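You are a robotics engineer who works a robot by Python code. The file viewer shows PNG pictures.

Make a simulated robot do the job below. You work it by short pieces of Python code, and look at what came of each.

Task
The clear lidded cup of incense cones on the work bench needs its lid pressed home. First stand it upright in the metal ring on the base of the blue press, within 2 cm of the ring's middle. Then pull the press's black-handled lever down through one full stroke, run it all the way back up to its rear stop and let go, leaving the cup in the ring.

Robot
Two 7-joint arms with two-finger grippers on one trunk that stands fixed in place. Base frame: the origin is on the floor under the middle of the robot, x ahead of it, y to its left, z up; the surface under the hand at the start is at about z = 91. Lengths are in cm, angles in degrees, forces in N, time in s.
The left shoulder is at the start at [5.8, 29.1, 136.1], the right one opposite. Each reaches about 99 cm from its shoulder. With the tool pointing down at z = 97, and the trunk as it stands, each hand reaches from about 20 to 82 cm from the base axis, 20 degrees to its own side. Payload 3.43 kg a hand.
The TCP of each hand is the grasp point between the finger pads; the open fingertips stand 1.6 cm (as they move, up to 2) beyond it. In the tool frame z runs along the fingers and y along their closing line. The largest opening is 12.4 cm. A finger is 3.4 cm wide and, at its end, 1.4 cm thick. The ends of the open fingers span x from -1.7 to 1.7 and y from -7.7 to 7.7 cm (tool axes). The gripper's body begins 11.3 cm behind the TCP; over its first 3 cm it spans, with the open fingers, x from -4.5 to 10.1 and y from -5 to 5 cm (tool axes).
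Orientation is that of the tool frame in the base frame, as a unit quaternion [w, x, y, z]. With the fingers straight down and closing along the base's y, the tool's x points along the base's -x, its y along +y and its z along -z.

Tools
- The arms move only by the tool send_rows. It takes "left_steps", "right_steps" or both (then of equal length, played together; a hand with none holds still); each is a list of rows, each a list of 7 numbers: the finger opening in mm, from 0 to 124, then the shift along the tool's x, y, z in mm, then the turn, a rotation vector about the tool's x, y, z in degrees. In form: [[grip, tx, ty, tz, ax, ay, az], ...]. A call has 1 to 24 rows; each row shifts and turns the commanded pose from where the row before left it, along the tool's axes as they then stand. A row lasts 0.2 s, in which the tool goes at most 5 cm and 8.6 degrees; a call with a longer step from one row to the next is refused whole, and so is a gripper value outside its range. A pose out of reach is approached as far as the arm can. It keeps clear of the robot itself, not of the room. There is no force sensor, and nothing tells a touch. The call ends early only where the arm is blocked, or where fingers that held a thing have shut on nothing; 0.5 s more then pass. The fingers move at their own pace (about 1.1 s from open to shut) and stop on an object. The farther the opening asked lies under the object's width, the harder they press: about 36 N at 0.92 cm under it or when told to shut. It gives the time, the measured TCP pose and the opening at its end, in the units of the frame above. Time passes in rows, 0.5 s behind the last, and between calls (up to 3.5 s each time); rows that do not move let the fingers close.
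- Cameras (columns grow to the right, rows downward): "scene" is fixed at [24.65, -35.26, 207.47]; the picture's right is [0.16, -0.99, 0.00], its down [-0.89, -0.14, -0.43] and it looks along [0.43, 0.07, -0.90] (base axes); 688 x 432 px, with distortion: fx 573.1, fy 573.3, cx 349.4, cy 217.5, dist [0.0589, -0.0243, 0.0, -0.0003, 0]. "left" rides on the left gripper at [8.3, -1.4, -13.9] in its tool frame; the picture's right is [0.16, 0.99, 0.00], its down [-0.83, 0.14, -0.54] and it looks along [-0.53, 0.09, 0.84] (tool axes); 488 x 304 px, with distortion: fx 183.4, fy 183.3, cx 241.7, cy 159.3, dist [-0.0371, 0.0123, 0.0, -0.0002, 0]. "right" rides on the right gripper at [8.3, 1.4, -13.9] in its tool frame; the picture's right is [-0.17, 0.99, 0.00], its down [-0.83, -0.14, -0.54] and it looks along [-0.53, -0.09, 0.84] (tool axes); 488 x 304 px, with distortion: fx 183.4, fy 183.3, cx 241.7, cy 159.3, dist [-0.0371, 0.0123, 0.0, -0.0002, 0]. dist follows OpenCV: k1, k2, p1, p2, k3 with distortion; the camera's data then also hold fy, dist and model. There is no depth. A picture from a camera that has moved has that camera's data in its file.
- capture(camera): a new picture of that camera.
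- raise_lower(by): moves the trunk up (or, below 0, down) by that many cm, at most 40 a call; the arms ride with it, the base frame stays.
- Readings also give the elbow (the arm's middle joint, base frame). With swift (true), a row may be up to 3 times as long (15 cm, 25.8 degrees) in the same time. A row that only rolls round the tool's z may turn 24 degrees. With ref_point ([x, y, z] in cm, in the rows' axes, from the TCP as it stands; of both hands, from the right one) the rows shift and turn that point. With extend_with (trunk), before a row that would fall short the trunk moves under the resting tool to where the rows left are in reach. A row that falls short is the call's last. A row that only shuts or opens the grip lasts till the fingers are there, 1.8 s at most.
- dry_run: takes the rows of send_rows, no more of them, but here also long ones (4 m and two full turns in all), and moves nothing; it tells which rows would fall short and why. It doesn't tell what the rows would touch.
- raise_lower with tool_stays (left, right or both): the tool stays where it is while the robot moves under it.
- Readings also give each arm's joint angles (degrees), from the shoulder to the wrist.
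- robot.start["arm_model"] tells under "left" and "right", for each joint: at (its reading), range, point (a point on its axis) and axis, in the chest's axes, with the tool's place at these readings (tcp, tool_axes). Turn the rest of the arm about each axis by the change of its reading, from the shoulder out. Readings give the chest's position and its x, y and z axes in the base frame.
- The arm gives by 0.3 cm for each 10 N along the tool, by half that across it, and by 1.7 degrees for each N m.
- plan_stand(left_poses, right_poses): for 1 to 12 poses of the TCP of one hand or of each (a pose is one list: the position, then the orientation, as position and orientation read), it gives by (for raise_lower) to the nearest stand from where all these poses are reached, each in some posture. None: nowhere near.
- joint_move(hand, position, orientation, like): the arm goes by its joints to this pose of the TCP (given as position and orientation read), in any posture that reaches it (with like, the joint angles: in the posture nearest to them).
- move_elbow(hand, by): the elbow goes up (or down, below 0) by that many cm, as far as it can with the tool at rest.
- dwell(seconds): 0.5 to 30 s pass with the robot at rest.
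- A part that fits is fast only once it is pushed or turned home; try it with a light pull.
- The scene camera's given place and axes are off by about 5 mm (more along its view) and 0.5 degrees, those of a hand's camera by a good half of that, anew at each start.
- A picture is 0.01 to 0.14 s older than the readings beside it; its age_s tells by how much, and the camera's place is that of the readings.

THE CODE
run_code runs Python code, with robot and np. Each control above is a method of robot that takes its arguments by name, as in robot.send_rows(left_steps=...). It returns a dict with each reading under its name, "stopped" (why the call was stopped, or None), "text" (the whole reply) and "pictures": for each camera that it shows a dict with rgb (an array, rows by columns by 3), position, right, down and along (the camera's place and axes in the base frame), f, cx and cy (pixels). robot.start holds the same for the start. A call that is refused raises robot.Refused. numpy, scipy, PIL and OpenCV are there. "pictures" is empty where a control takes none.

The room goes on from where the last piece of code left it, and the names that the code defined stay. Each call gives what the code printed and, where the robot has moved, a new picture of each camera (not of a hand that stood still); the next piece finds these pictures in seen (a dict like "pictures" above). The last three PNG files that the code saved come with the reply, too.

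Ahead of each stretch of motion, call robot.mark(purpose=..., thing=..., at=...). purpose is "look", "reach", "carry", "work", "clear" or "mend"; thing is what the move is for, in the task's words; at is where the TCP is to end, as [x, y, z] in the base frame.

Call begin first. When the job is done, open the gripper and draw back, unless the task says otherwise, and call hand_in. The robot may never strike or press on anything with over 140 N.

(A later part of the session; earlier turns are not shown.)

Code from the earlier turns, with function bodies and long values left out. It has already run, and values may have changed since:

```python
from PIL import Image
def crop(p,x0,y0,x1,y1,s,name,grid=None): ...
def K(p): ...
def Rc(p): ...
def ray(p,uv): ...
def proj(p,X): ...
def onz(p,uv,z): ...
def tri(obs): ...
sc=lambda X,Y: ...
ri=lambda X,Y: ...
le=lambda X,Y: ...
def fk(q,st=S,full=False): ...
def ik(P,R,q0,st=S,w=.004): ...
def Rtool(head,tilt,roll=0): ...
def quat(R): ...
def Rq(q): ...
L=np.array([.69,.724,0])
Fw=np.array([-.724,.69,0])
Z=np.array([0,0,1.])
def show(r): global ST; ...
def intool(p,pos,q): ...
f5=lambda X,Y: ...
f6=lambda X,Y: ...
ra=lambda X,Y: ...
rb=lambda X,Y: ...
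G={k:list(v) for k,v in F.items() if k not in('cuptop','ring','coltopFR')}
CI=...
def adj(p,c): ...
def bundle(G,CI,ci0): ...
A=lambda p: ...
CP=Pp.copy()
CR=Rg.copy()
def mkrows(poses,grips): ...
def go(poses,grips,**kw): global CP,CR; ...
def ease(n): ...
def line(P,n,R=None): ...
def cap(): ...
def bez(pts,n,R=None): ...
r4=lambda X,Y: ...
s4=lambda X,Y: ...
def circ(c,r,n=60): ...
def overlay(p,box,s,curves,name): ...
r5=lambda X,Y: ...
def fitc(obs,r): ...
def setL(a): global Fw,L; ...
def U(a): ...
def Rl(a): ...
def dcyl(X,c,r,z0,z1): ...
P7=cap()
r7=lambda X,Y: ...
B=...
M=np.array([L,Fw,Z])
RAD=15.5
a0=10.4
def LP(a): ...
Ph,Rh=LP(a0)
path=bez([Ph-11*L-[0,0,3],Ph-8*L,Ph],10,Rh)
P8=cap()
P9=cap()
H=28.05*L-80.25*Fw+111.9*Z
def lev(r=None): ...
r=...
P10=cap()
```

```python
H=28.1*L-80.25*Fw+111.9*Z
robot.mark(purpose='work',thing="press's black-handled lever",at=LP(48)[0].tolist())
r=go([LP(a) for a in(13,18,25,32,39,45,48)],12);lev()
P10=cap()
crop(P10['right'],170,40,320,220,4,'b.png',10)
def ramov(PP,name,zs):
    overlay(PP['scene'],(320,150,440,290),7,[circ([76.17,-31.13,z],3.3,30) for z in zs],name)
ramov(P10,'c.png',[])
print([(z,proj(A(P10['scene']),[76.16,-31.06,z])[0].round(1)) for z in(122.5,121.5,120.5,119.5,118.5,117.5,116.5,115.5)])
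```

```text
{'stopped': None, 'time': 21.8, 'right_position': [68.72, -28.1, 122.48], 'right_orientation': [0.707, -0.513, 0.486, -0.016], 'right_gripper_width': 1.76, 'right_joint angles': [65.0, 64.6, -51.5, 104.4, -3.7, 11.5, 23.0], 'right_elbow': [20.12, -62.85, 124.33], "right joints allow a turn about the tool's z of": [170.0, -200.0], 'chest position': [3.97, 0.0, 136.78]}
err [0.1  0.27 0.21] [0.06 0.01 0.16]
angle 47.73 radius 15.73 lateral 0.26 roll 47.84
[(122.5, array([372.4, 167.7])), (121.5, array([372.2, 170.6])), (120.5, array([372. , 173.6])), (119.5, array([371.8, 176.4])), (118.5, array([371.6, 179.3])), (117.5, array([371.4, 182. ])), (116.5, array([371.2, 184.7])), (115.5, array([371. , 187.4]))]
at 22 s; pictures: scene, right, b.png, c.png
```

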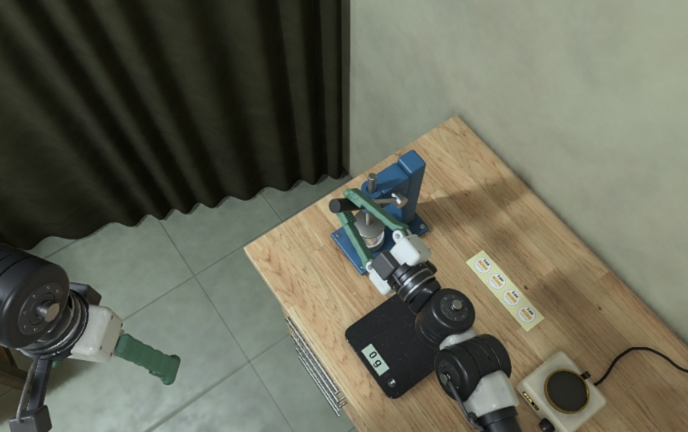

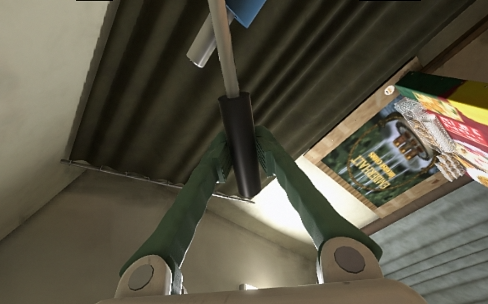

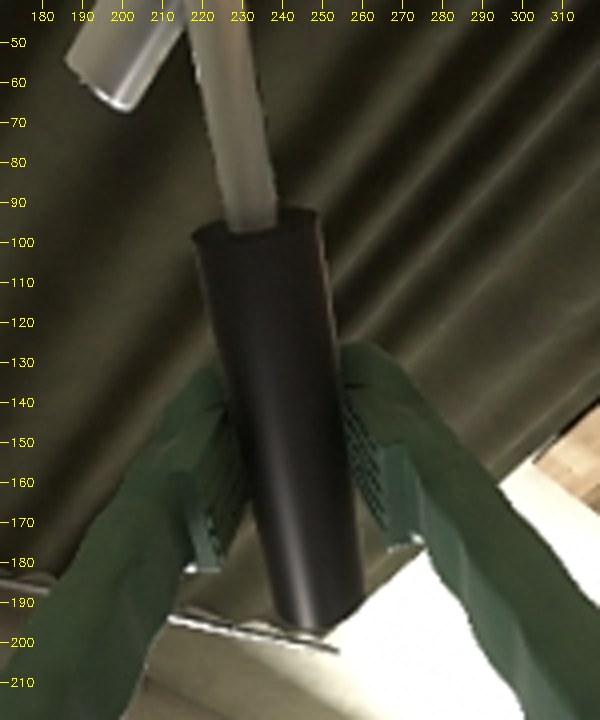

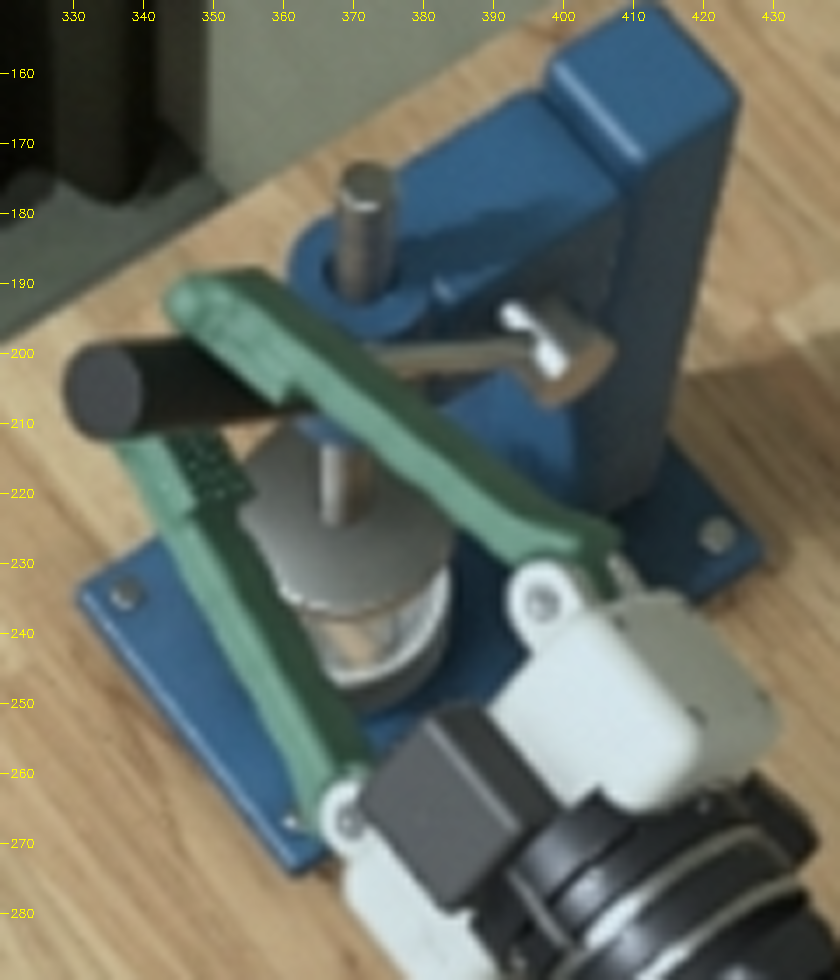

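```python
log=[np.array([74.75,-34.37,127.13]),np.array(ST['right_position'])]
H=28.15*L-80.05*Fw+111.85*Z;RAD=15.55
setL(44.7);M=np.array([L,Fw,Z]);lev()
robot.mark(purpose='work',thing="press's black-handled lever",at=LP(88)[0].tolist())
r=go([LP(a) for a in(51,57,64,71,78,84,88)],12);lev();log.append(np.array(r['right_position']))
P11=cap()
crop(P11['right'],170,40,320,220,4,'b.png',10)
crop(P11['scene'],300,150,440,290,7,'c.png',10)
pl=robot.capture(camera='left')['pictures']['left'];crop(pl,90,130,210,260,7,'a.png',10)
```

```text
angle 47.10 radius 15.62 lateral 0.09 roll 47.84
{'stopped': None, 'time': 23.5, 'right_position': [65.7, -25.14, 112.48], 'right_orientation': [0.659, -0.646, 0.283, -0.262], 'right_gripper_width': 1.74, 'right_joint angles': [58.8, 61.9, -61.7, 104.2, 9.6, 10.8, -24.8], 'right_elbow': [19.61, -61.58, 120.62], "right joints allow a turn about the tool's z of": [220.0, -150.0], 'chest position': [3.97, 0.08, 136.88]}
err [-0.07  0.11  0.09] [ 0.32  0.03 -0.02]
angle 87.70 radius 15.68 lateral 0.03 roll 88.02
at 24 s; pictures: scene, right, b.png, c.png, a.png
```

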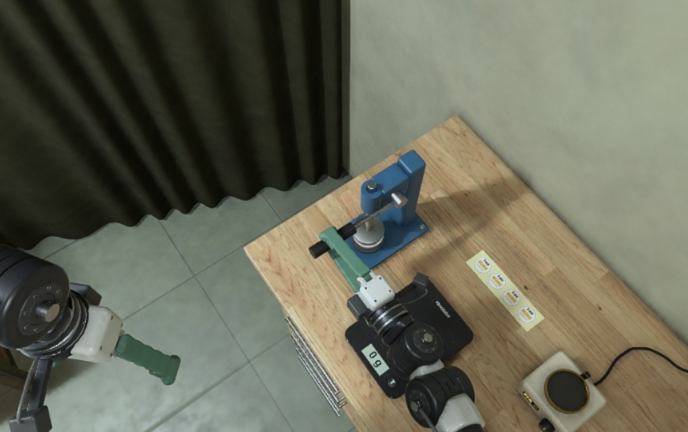

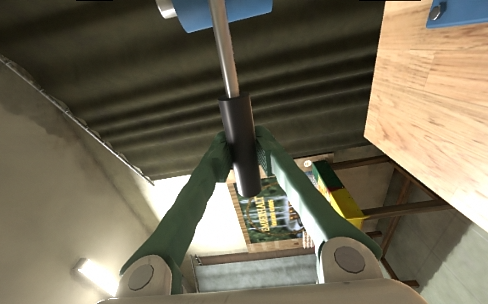

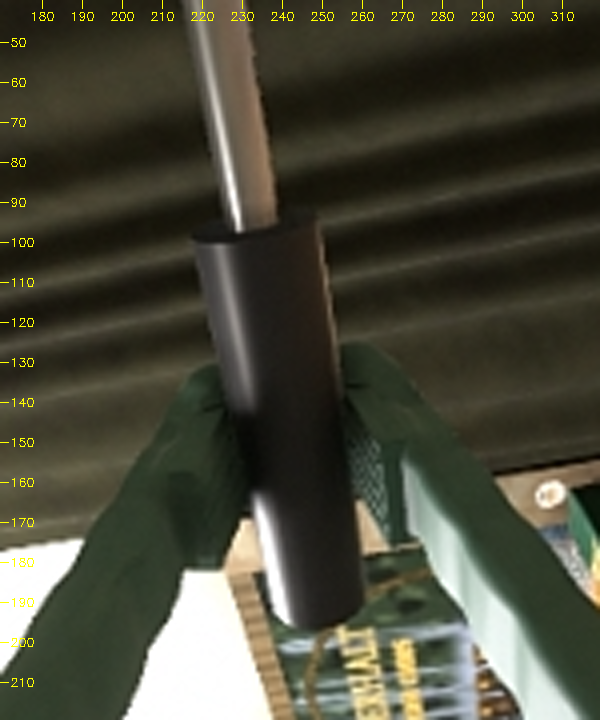

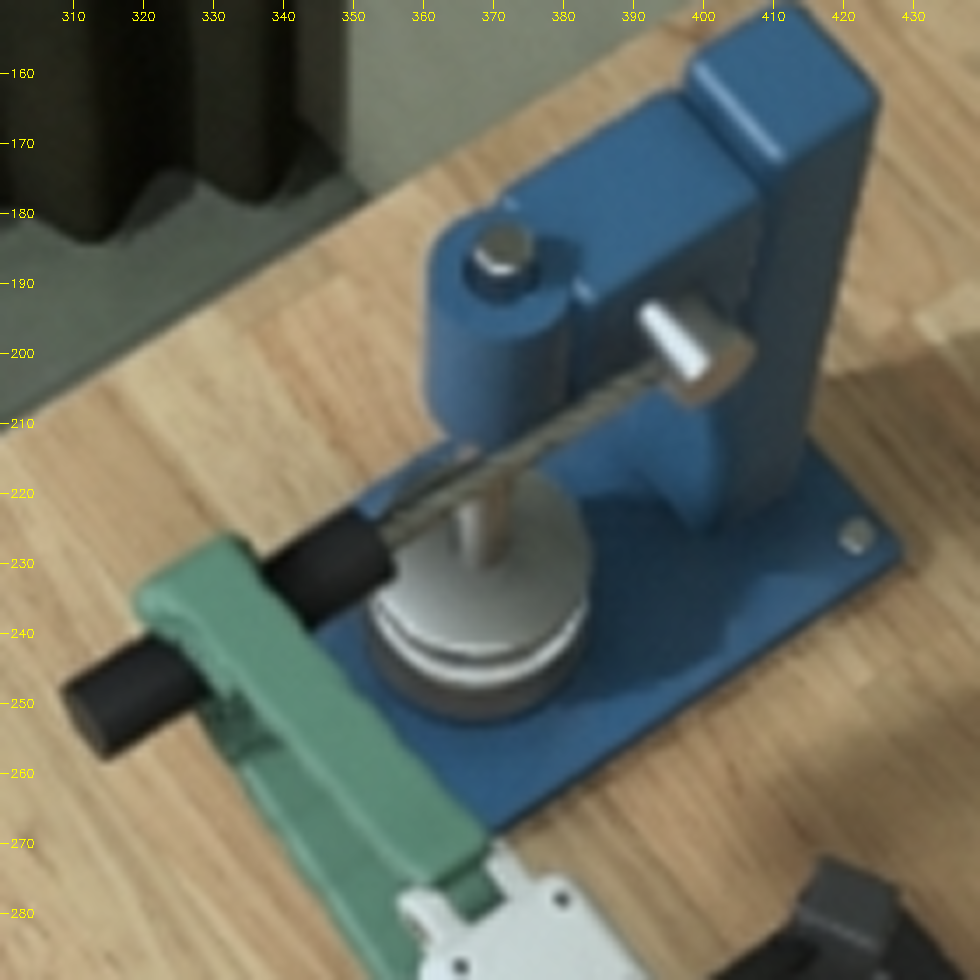

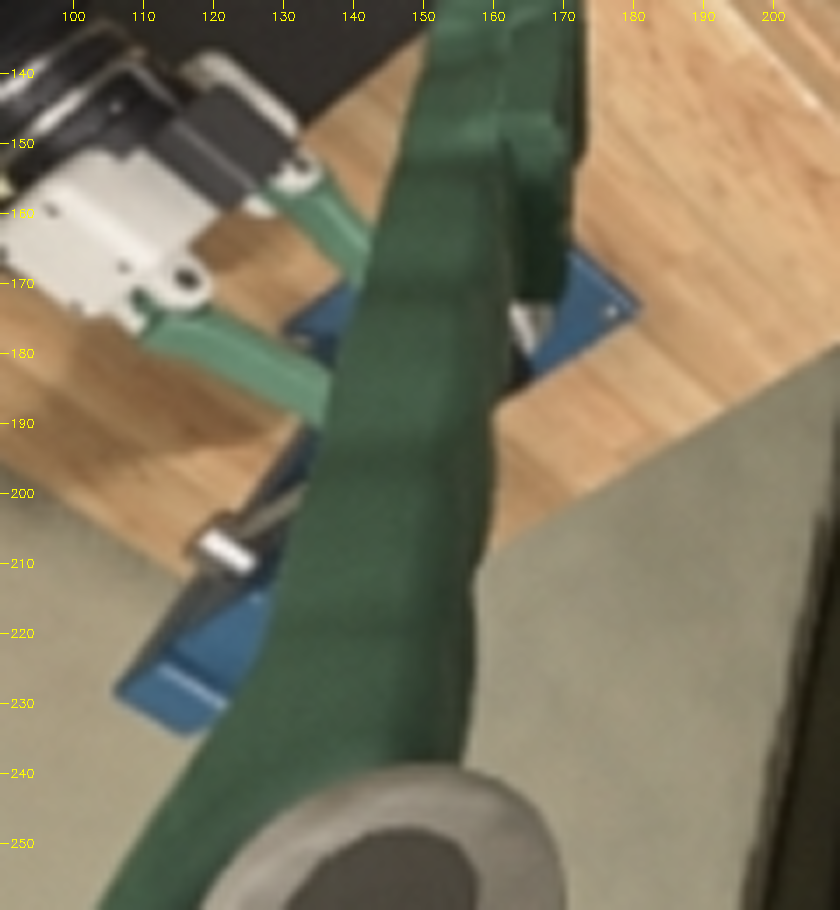

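```python
RAD=15.62
robot.mark(purpose='work',thing="press's black-handled lever",at=LP(100)[0].tolist())
r=go([LP(a) for a in(91,94,96)],12);ac=96;o=lev()
shots=[(ac,cap())]
while ac-o[0]<1.0 and ac<106 and r['stopped'] is None and r['right_gripper_width']<1.95:
    ac+=1.5;r=go([LP(ac)],12);o=lev();print('cmd',ac);shots.append((ac,cap()))
P12=shots[-1][1]
Image.fromarray(np.hstack([crop(s['scene'],345,175,390,260,7,'t.png',10) for a,s in [(88,P11)]+shots[-4:]])).save('a.png')
crop(P12['right'],130,0,320,220,4,'b.png',10)
```

```text
{'stopped': None, 'time': 24.6, 'right_position': [65.91, -25.39, 110.39], 'right_orientation': [-0.639, 0.665, -0.238, 0.306], 'right_gripper_width': 1.74, 'right_joint angles': [58.0, 60.6, -63.2, 101.8, 11.2, 12.4, -33.9], 'right_elbow': [19.84, -61.13, 119.66], "right joints allow a turn about the tool's z of": [240.0, -140.0], 'chest position': [3.95, 0.06, 136.88]}
err [ 0.14 -0.13  0.17] [ 0.18 -0.    0.1 ]
angle 95.44 radius 15.41 lateral 0.00 roll 95.90
{'stopped': None, 'time': 25.1, 'right_position': [65.89, -25.27, 109.82], 'right_orientation': [-0.634, 0.668, -0.227, 0.315], 'right_gripper_width': 1.74, 'right_joint angles': [57.9, 60.2, -63.6, 101.1, 11.5, 12.9, -35.8], 'right_elbow': [19.76, -61.32, 119.64], "right joints allow a turn about the tool's z of": [240.0, -140.0], 'chest position': [4.02, -0.02, 136.82]}
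err [0.08 0.02 0.01] [ 0.21 -0.08 -0.15]
angle 97.49 radius 15.58 lateral 0.07 roll 97.65
cmd 97.5
{'stopped': None, 'time': 25.6, 'right_position': [65.95, -25.44, 109.47], 'right_orientation': [-0.631, 0.671, -0.22, 0.322], 'right_gripper_width': 1.74, 'right_joint angles': [57.8, 60.1, -63.8, 100.7, 11.7, 13.2, -37.2], 'right_elbow': [19.97, -61.16, 119.5], "right joints allow a turn about the tool's z of": [240.0, -140.0], 'chest position': [4.05, -0.02, 136.82]}
err [ 0.1  -0.11  0.06] [ 0.2  -0.08  0.12]
angle 98.85 radius 15.46 lateral -0.00 roll 98.88
cmd 99.0
{'stopped': None, 'time': 26.1, 'right_position': [65.94, -25.44, 109.36], 'right_orientation': [-0.629, 0.672, -0.215, 0.327], 'right_gripper_width': 1.74, 'right_joint angles': [57.8, 59.9, -63.9, 100.3, 11.9, 13.5, -38.0], 'right_elbow': [19.81, -60.66, 119.42], "right joints allow a turn about the tool's z of": [250.0, -140.0], 'chest position': [3.99, -0.01, 136.83]}
err [ 0.04 -0.06  0.36] [ 0.28 -0.04  0.77]
angle 99.25 radius 15.49 lateral -0.01 roll 99.73
cmd 100.5
at 26 s; pictures: scene, right, t.png, a.png, b.png
```

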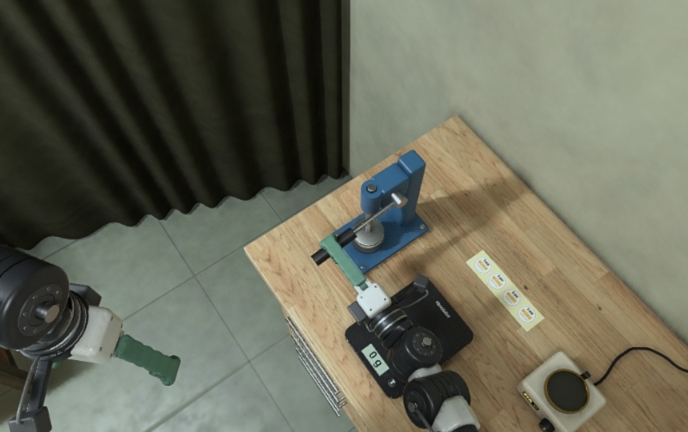

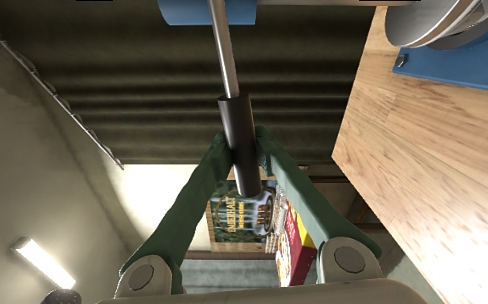

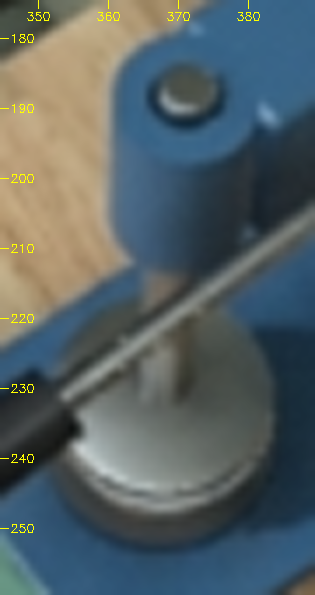

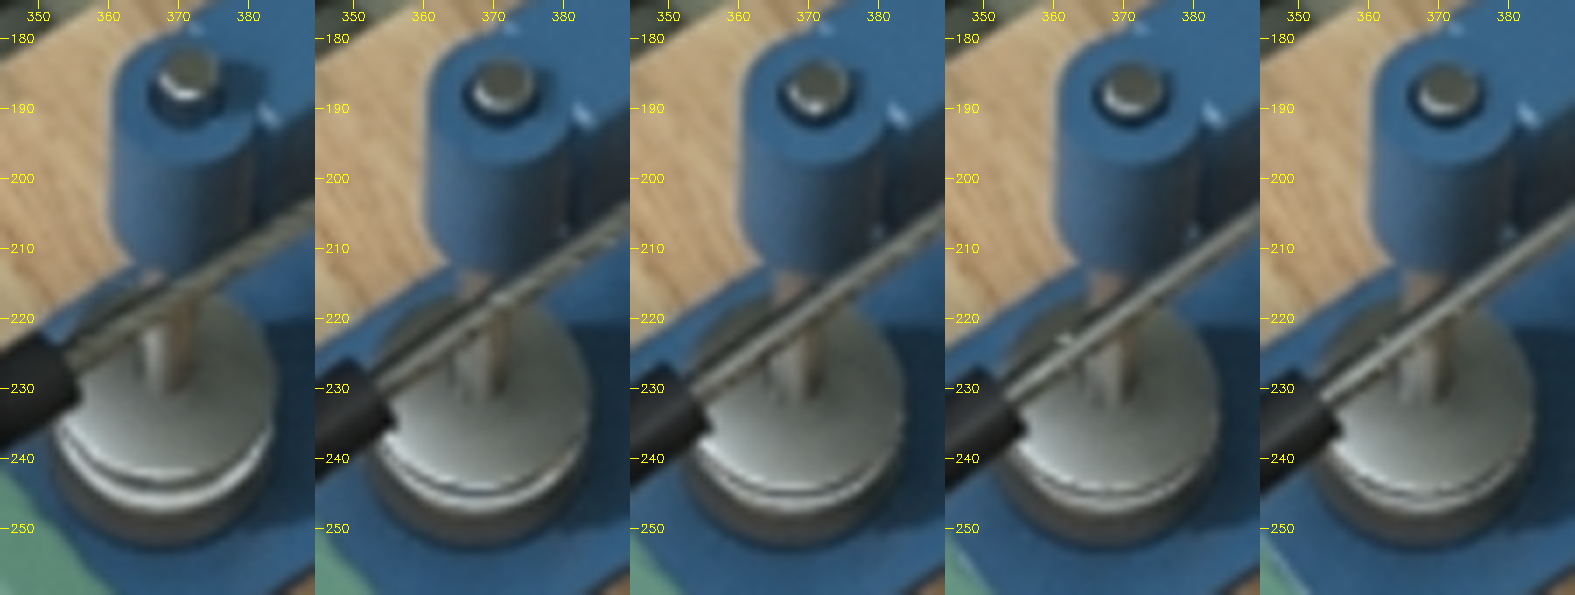

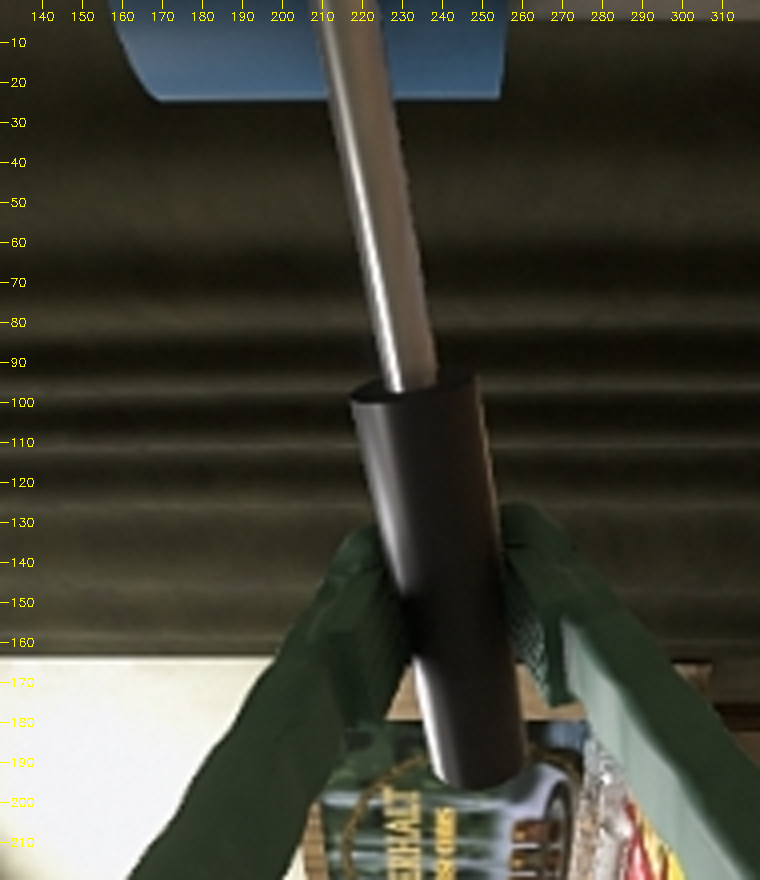

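```python
Image.fromarray(np.vstack([crop(s['right'],370,0,488,60,8,'t.png',10) for a,s in shots[-3:]])).save('a.png')
import os;os.remove('t.png')
```

```text
at 26 s; pictures: a.png
```

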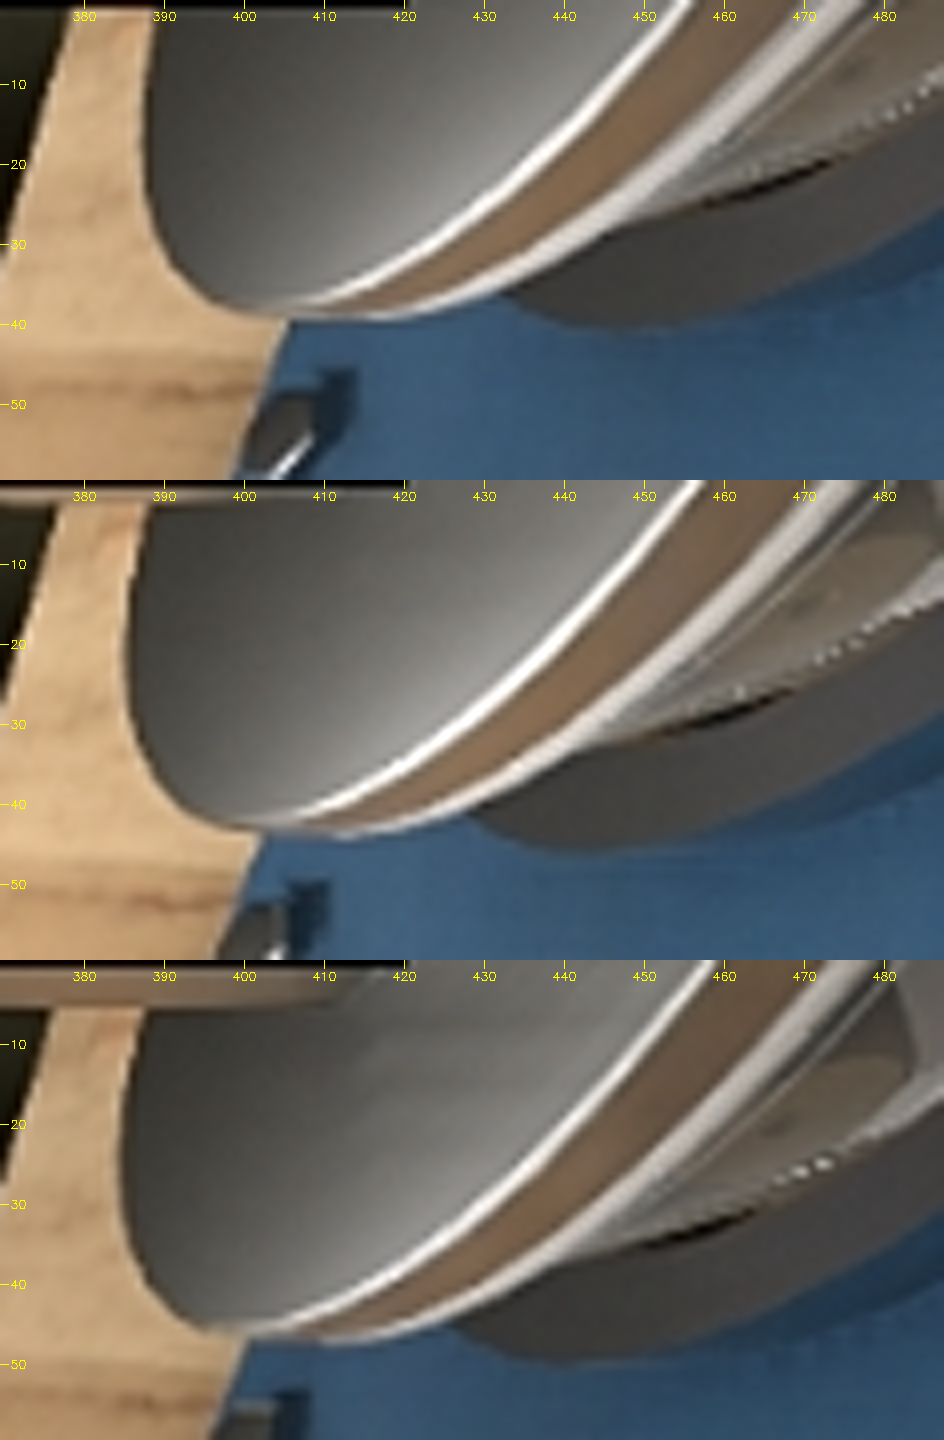

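```python
r=go([LP(101.5)],12);o=lev();P13=cap()
crop(P13['right'],370,0,488,60,8,'a.png',10)
```

```text
{'stopped': None, 'time': 26.8, 'right_position': [65.95, -25.41, 109.25], 'right_orientation': [-0.627, 0.674, -0.211, 0.33], 'right_gripper_width': 1.78, 'right_joint angles': [57.9, 59.8, -64.1, 100.1, 11.9, 13.7, -38.8], 'right_elbow': [19.81, -60.66, 119.42], "right joints allow a turn about the tool's z of": [250.0, -140.0], 'chest position': [3.96, 0.06, 136.68]}
err [0.02 0.01 0.51] [ 0.21 -0.12  1.12]
angle 99.64 radius 15.52 lateral 0.02 roll 100.38
at 27 s; pictures: scene, a.png
```

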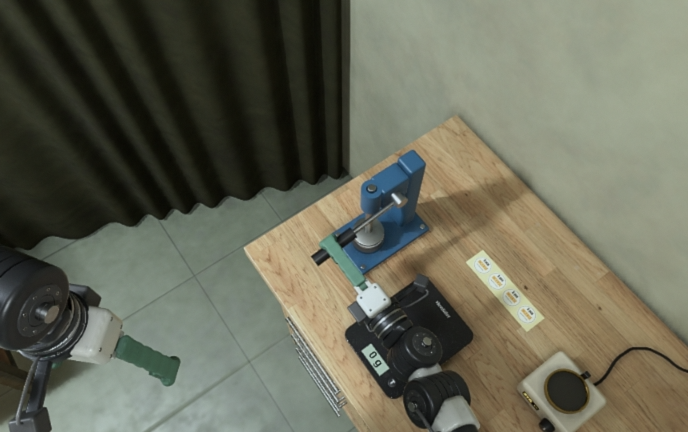

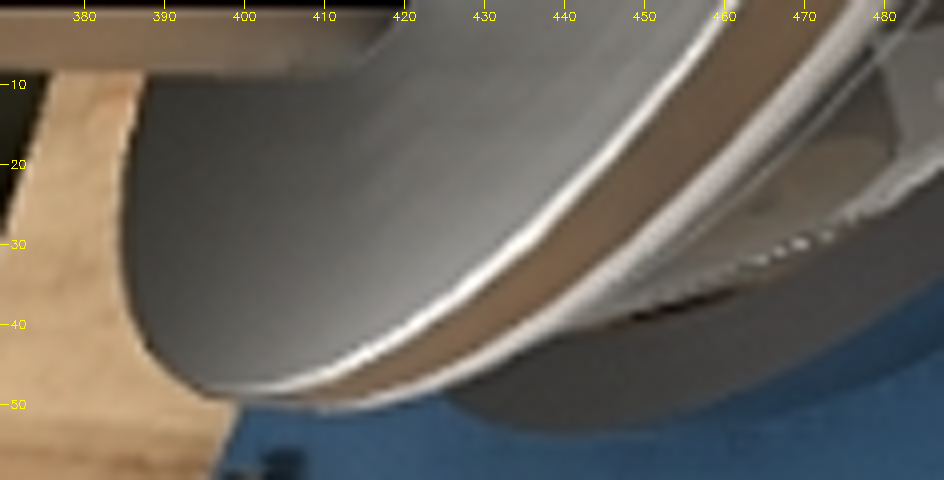

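```python
RAD=15.55
print('at grip',end=' ');lev({'right_position':log[0],'right_orientation':[0.675,-0.331,0.625,0.212]})
robot.mark(purpose='work',thing="press's black-handled lever",at=LP(9)[0].tolist())
r=go([LP(a) for a in(98,92,85,77,69,61,53,45,37,29,22,16,12,10)],12);ac=10;o=lev()
while o[0]-ac<0.9 and ac>4 and r['stopped'] is None and r['right_gripper_width']<1.95:
    ac-=1.5;r=go([LP(ac)],12);o=lev();print('cmd',ac)
P14=cap()
Image.fromarray(np.hstack([crop(s['scene'],340,135,420,265,7,'t.png',10) for s in(P7,P14)])).save('a.png');os.remove('t.png')
```

```text
at grip angle 10.17 radius 15.52 lateral -0.03 roll 10.47
{'stopped': None, 'time': 29.9, 'right_position': [74.9, -34.2, 127.17], 'right_orientation': [0.673, -0.326, 0.628, 0.213], 'right_gripper_width': 1.7, 'right_joint angles': [72.4, 60.1, -44.6, 88.9, -17.5, 20.9, 60.3], 'right_elbow': [23.37, -61.61, 124.6], "right joints allow a turn about the tool's z of": [140.0, -250.0], 'chest position': [3.99, 0.12, 136.92]}
err [0.1  0.18 0.01] [-0.32  0.08  0.13]
angle 10.20 radius 15.57 lateral 0.20 roll 9.87
{'stopped': None, 'time': 30.7, 'right_position': [75.07, -34.27, 127.24], 'right_orientation': [0.671, -0.323, 0.63, 0.219], 'right_gripper_width': 1.7, 'right_joint angles': [72.5, 59.9, -44.4, 88.3, -17.9, 21.3, 60.8], 'right_elbow': [23.87, -61.29, 124.4], "right joints allow a turn about the tool's z of": [140.0, -250.0], 'chest position': [3.94, 0.11, 136.97]}
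err [-0.01  0.39  0.01] [-0.54  0.09 -0.57]
angle 9.55 radius 15.61 lateral 0.27 roll 9.07
cmd 8.5
at 31 s; pictures: scene, right, a.png
```

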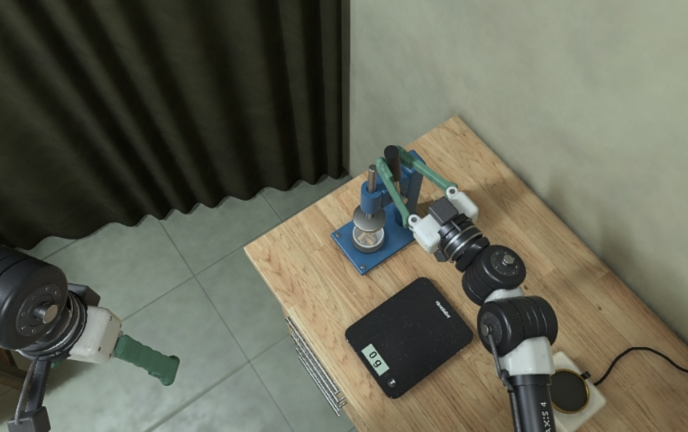

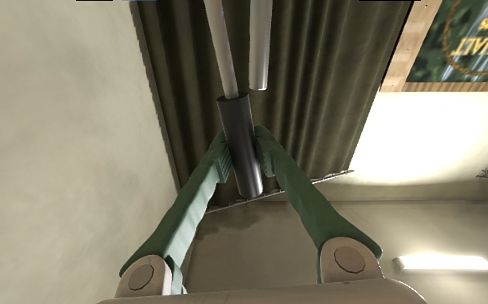

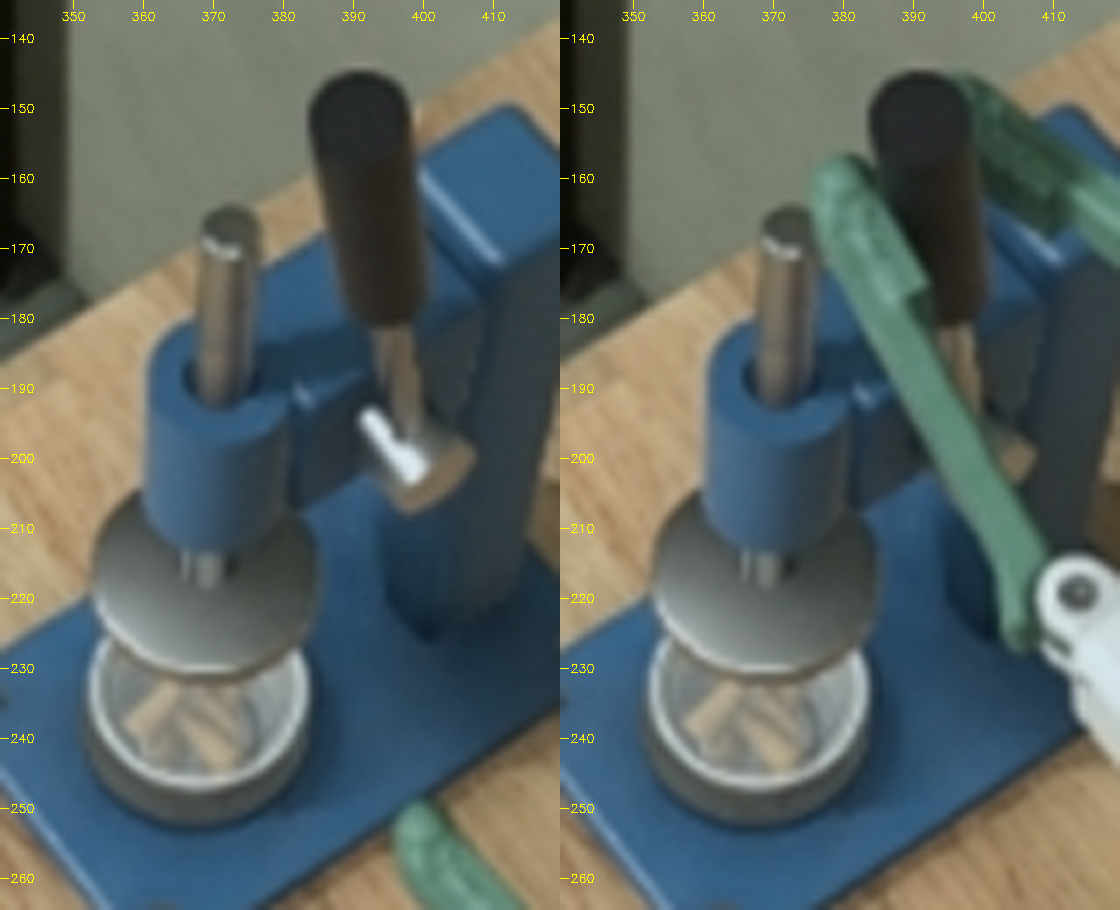

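```python
Pe=CP-15*L
robot.mark(purpose='clear',thing="press's black-handled lever",at=Pe.tolist())
r=go([(CP,CR)]+line(Pe,7),[60]+[90]*7)
P15=cap()
Image.fromarray(np.hstack([crop(s['scene'],325,135,435,280,6,'t.png',10) for s in(P7,P15)])).save('a.png');os.remove('t.png')
```

```text
{'stopped': None, 'time': 33.4, 'right_position': [64.32, -45.26, 127.23], 'right_orientation': [0.673, -0.316, 0.632, 0.221], 'right_gripper_width': 8.95, 'right_joint angles': [53.5, 82.2, -39.4, 97.6, 1.5, 32.7, 72.8], 'right_elbow': [11.95, -66.72, 130.92], "right joints allow a turn about the tool's z of": [130.0, -240.0], 'chest position': [4.0, -0.06, 136.72]}
err [-0.1  -0.05  0.  ] [-0.02 -0.15  0.11]
at 33 s; pictures: scene, right, a.png
```

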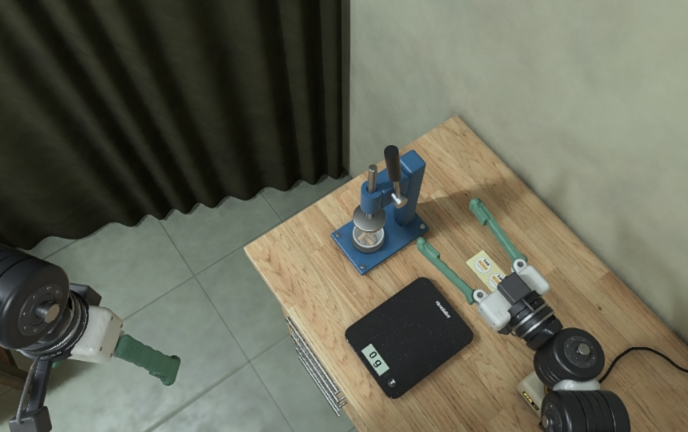

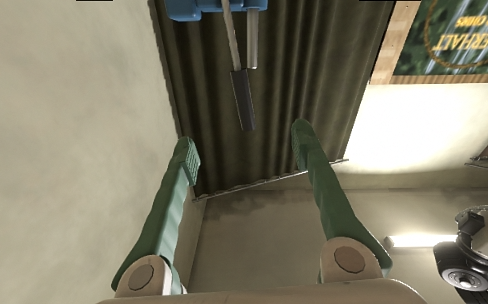

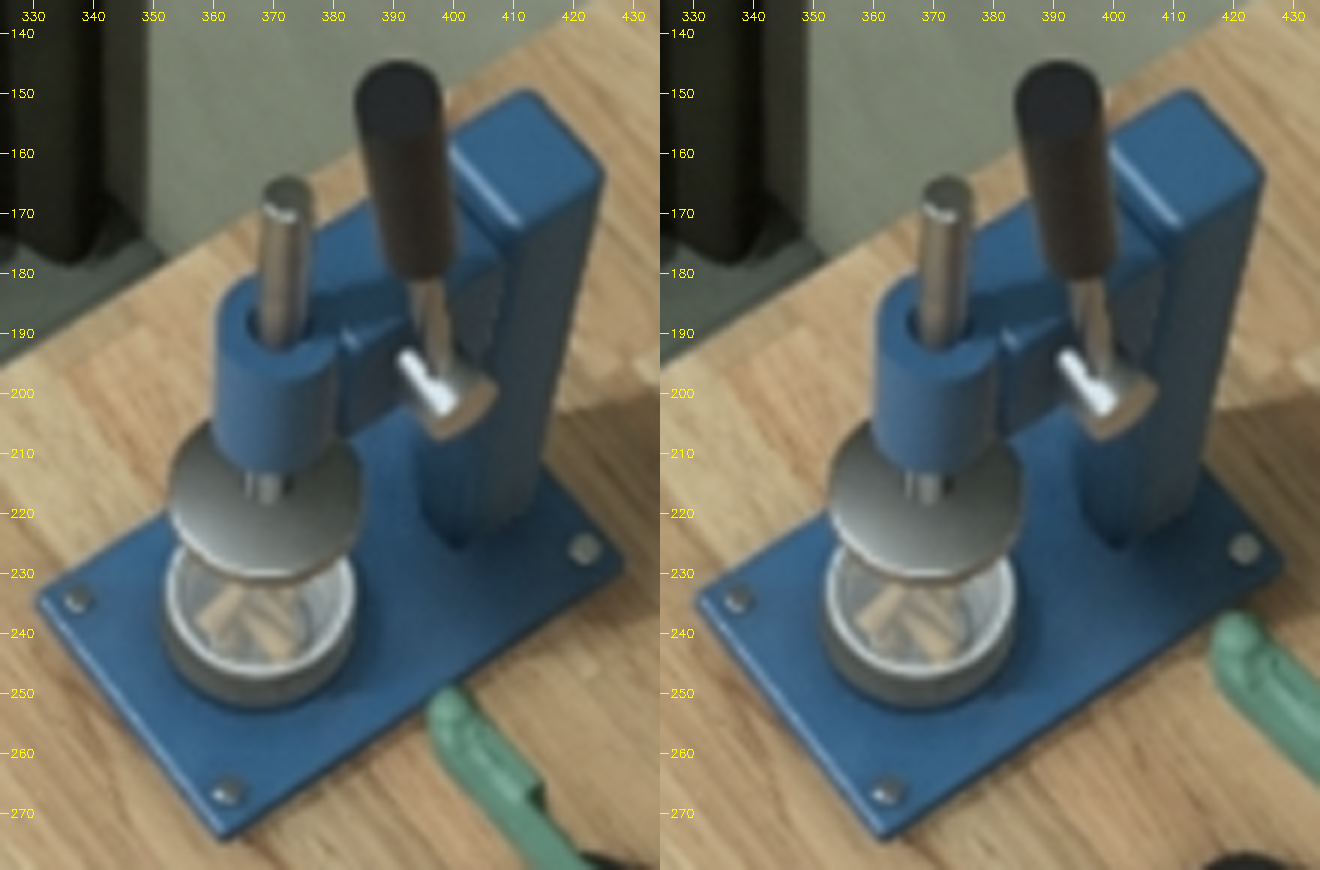

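Request:
hand_in()

```text
Handed in.
```

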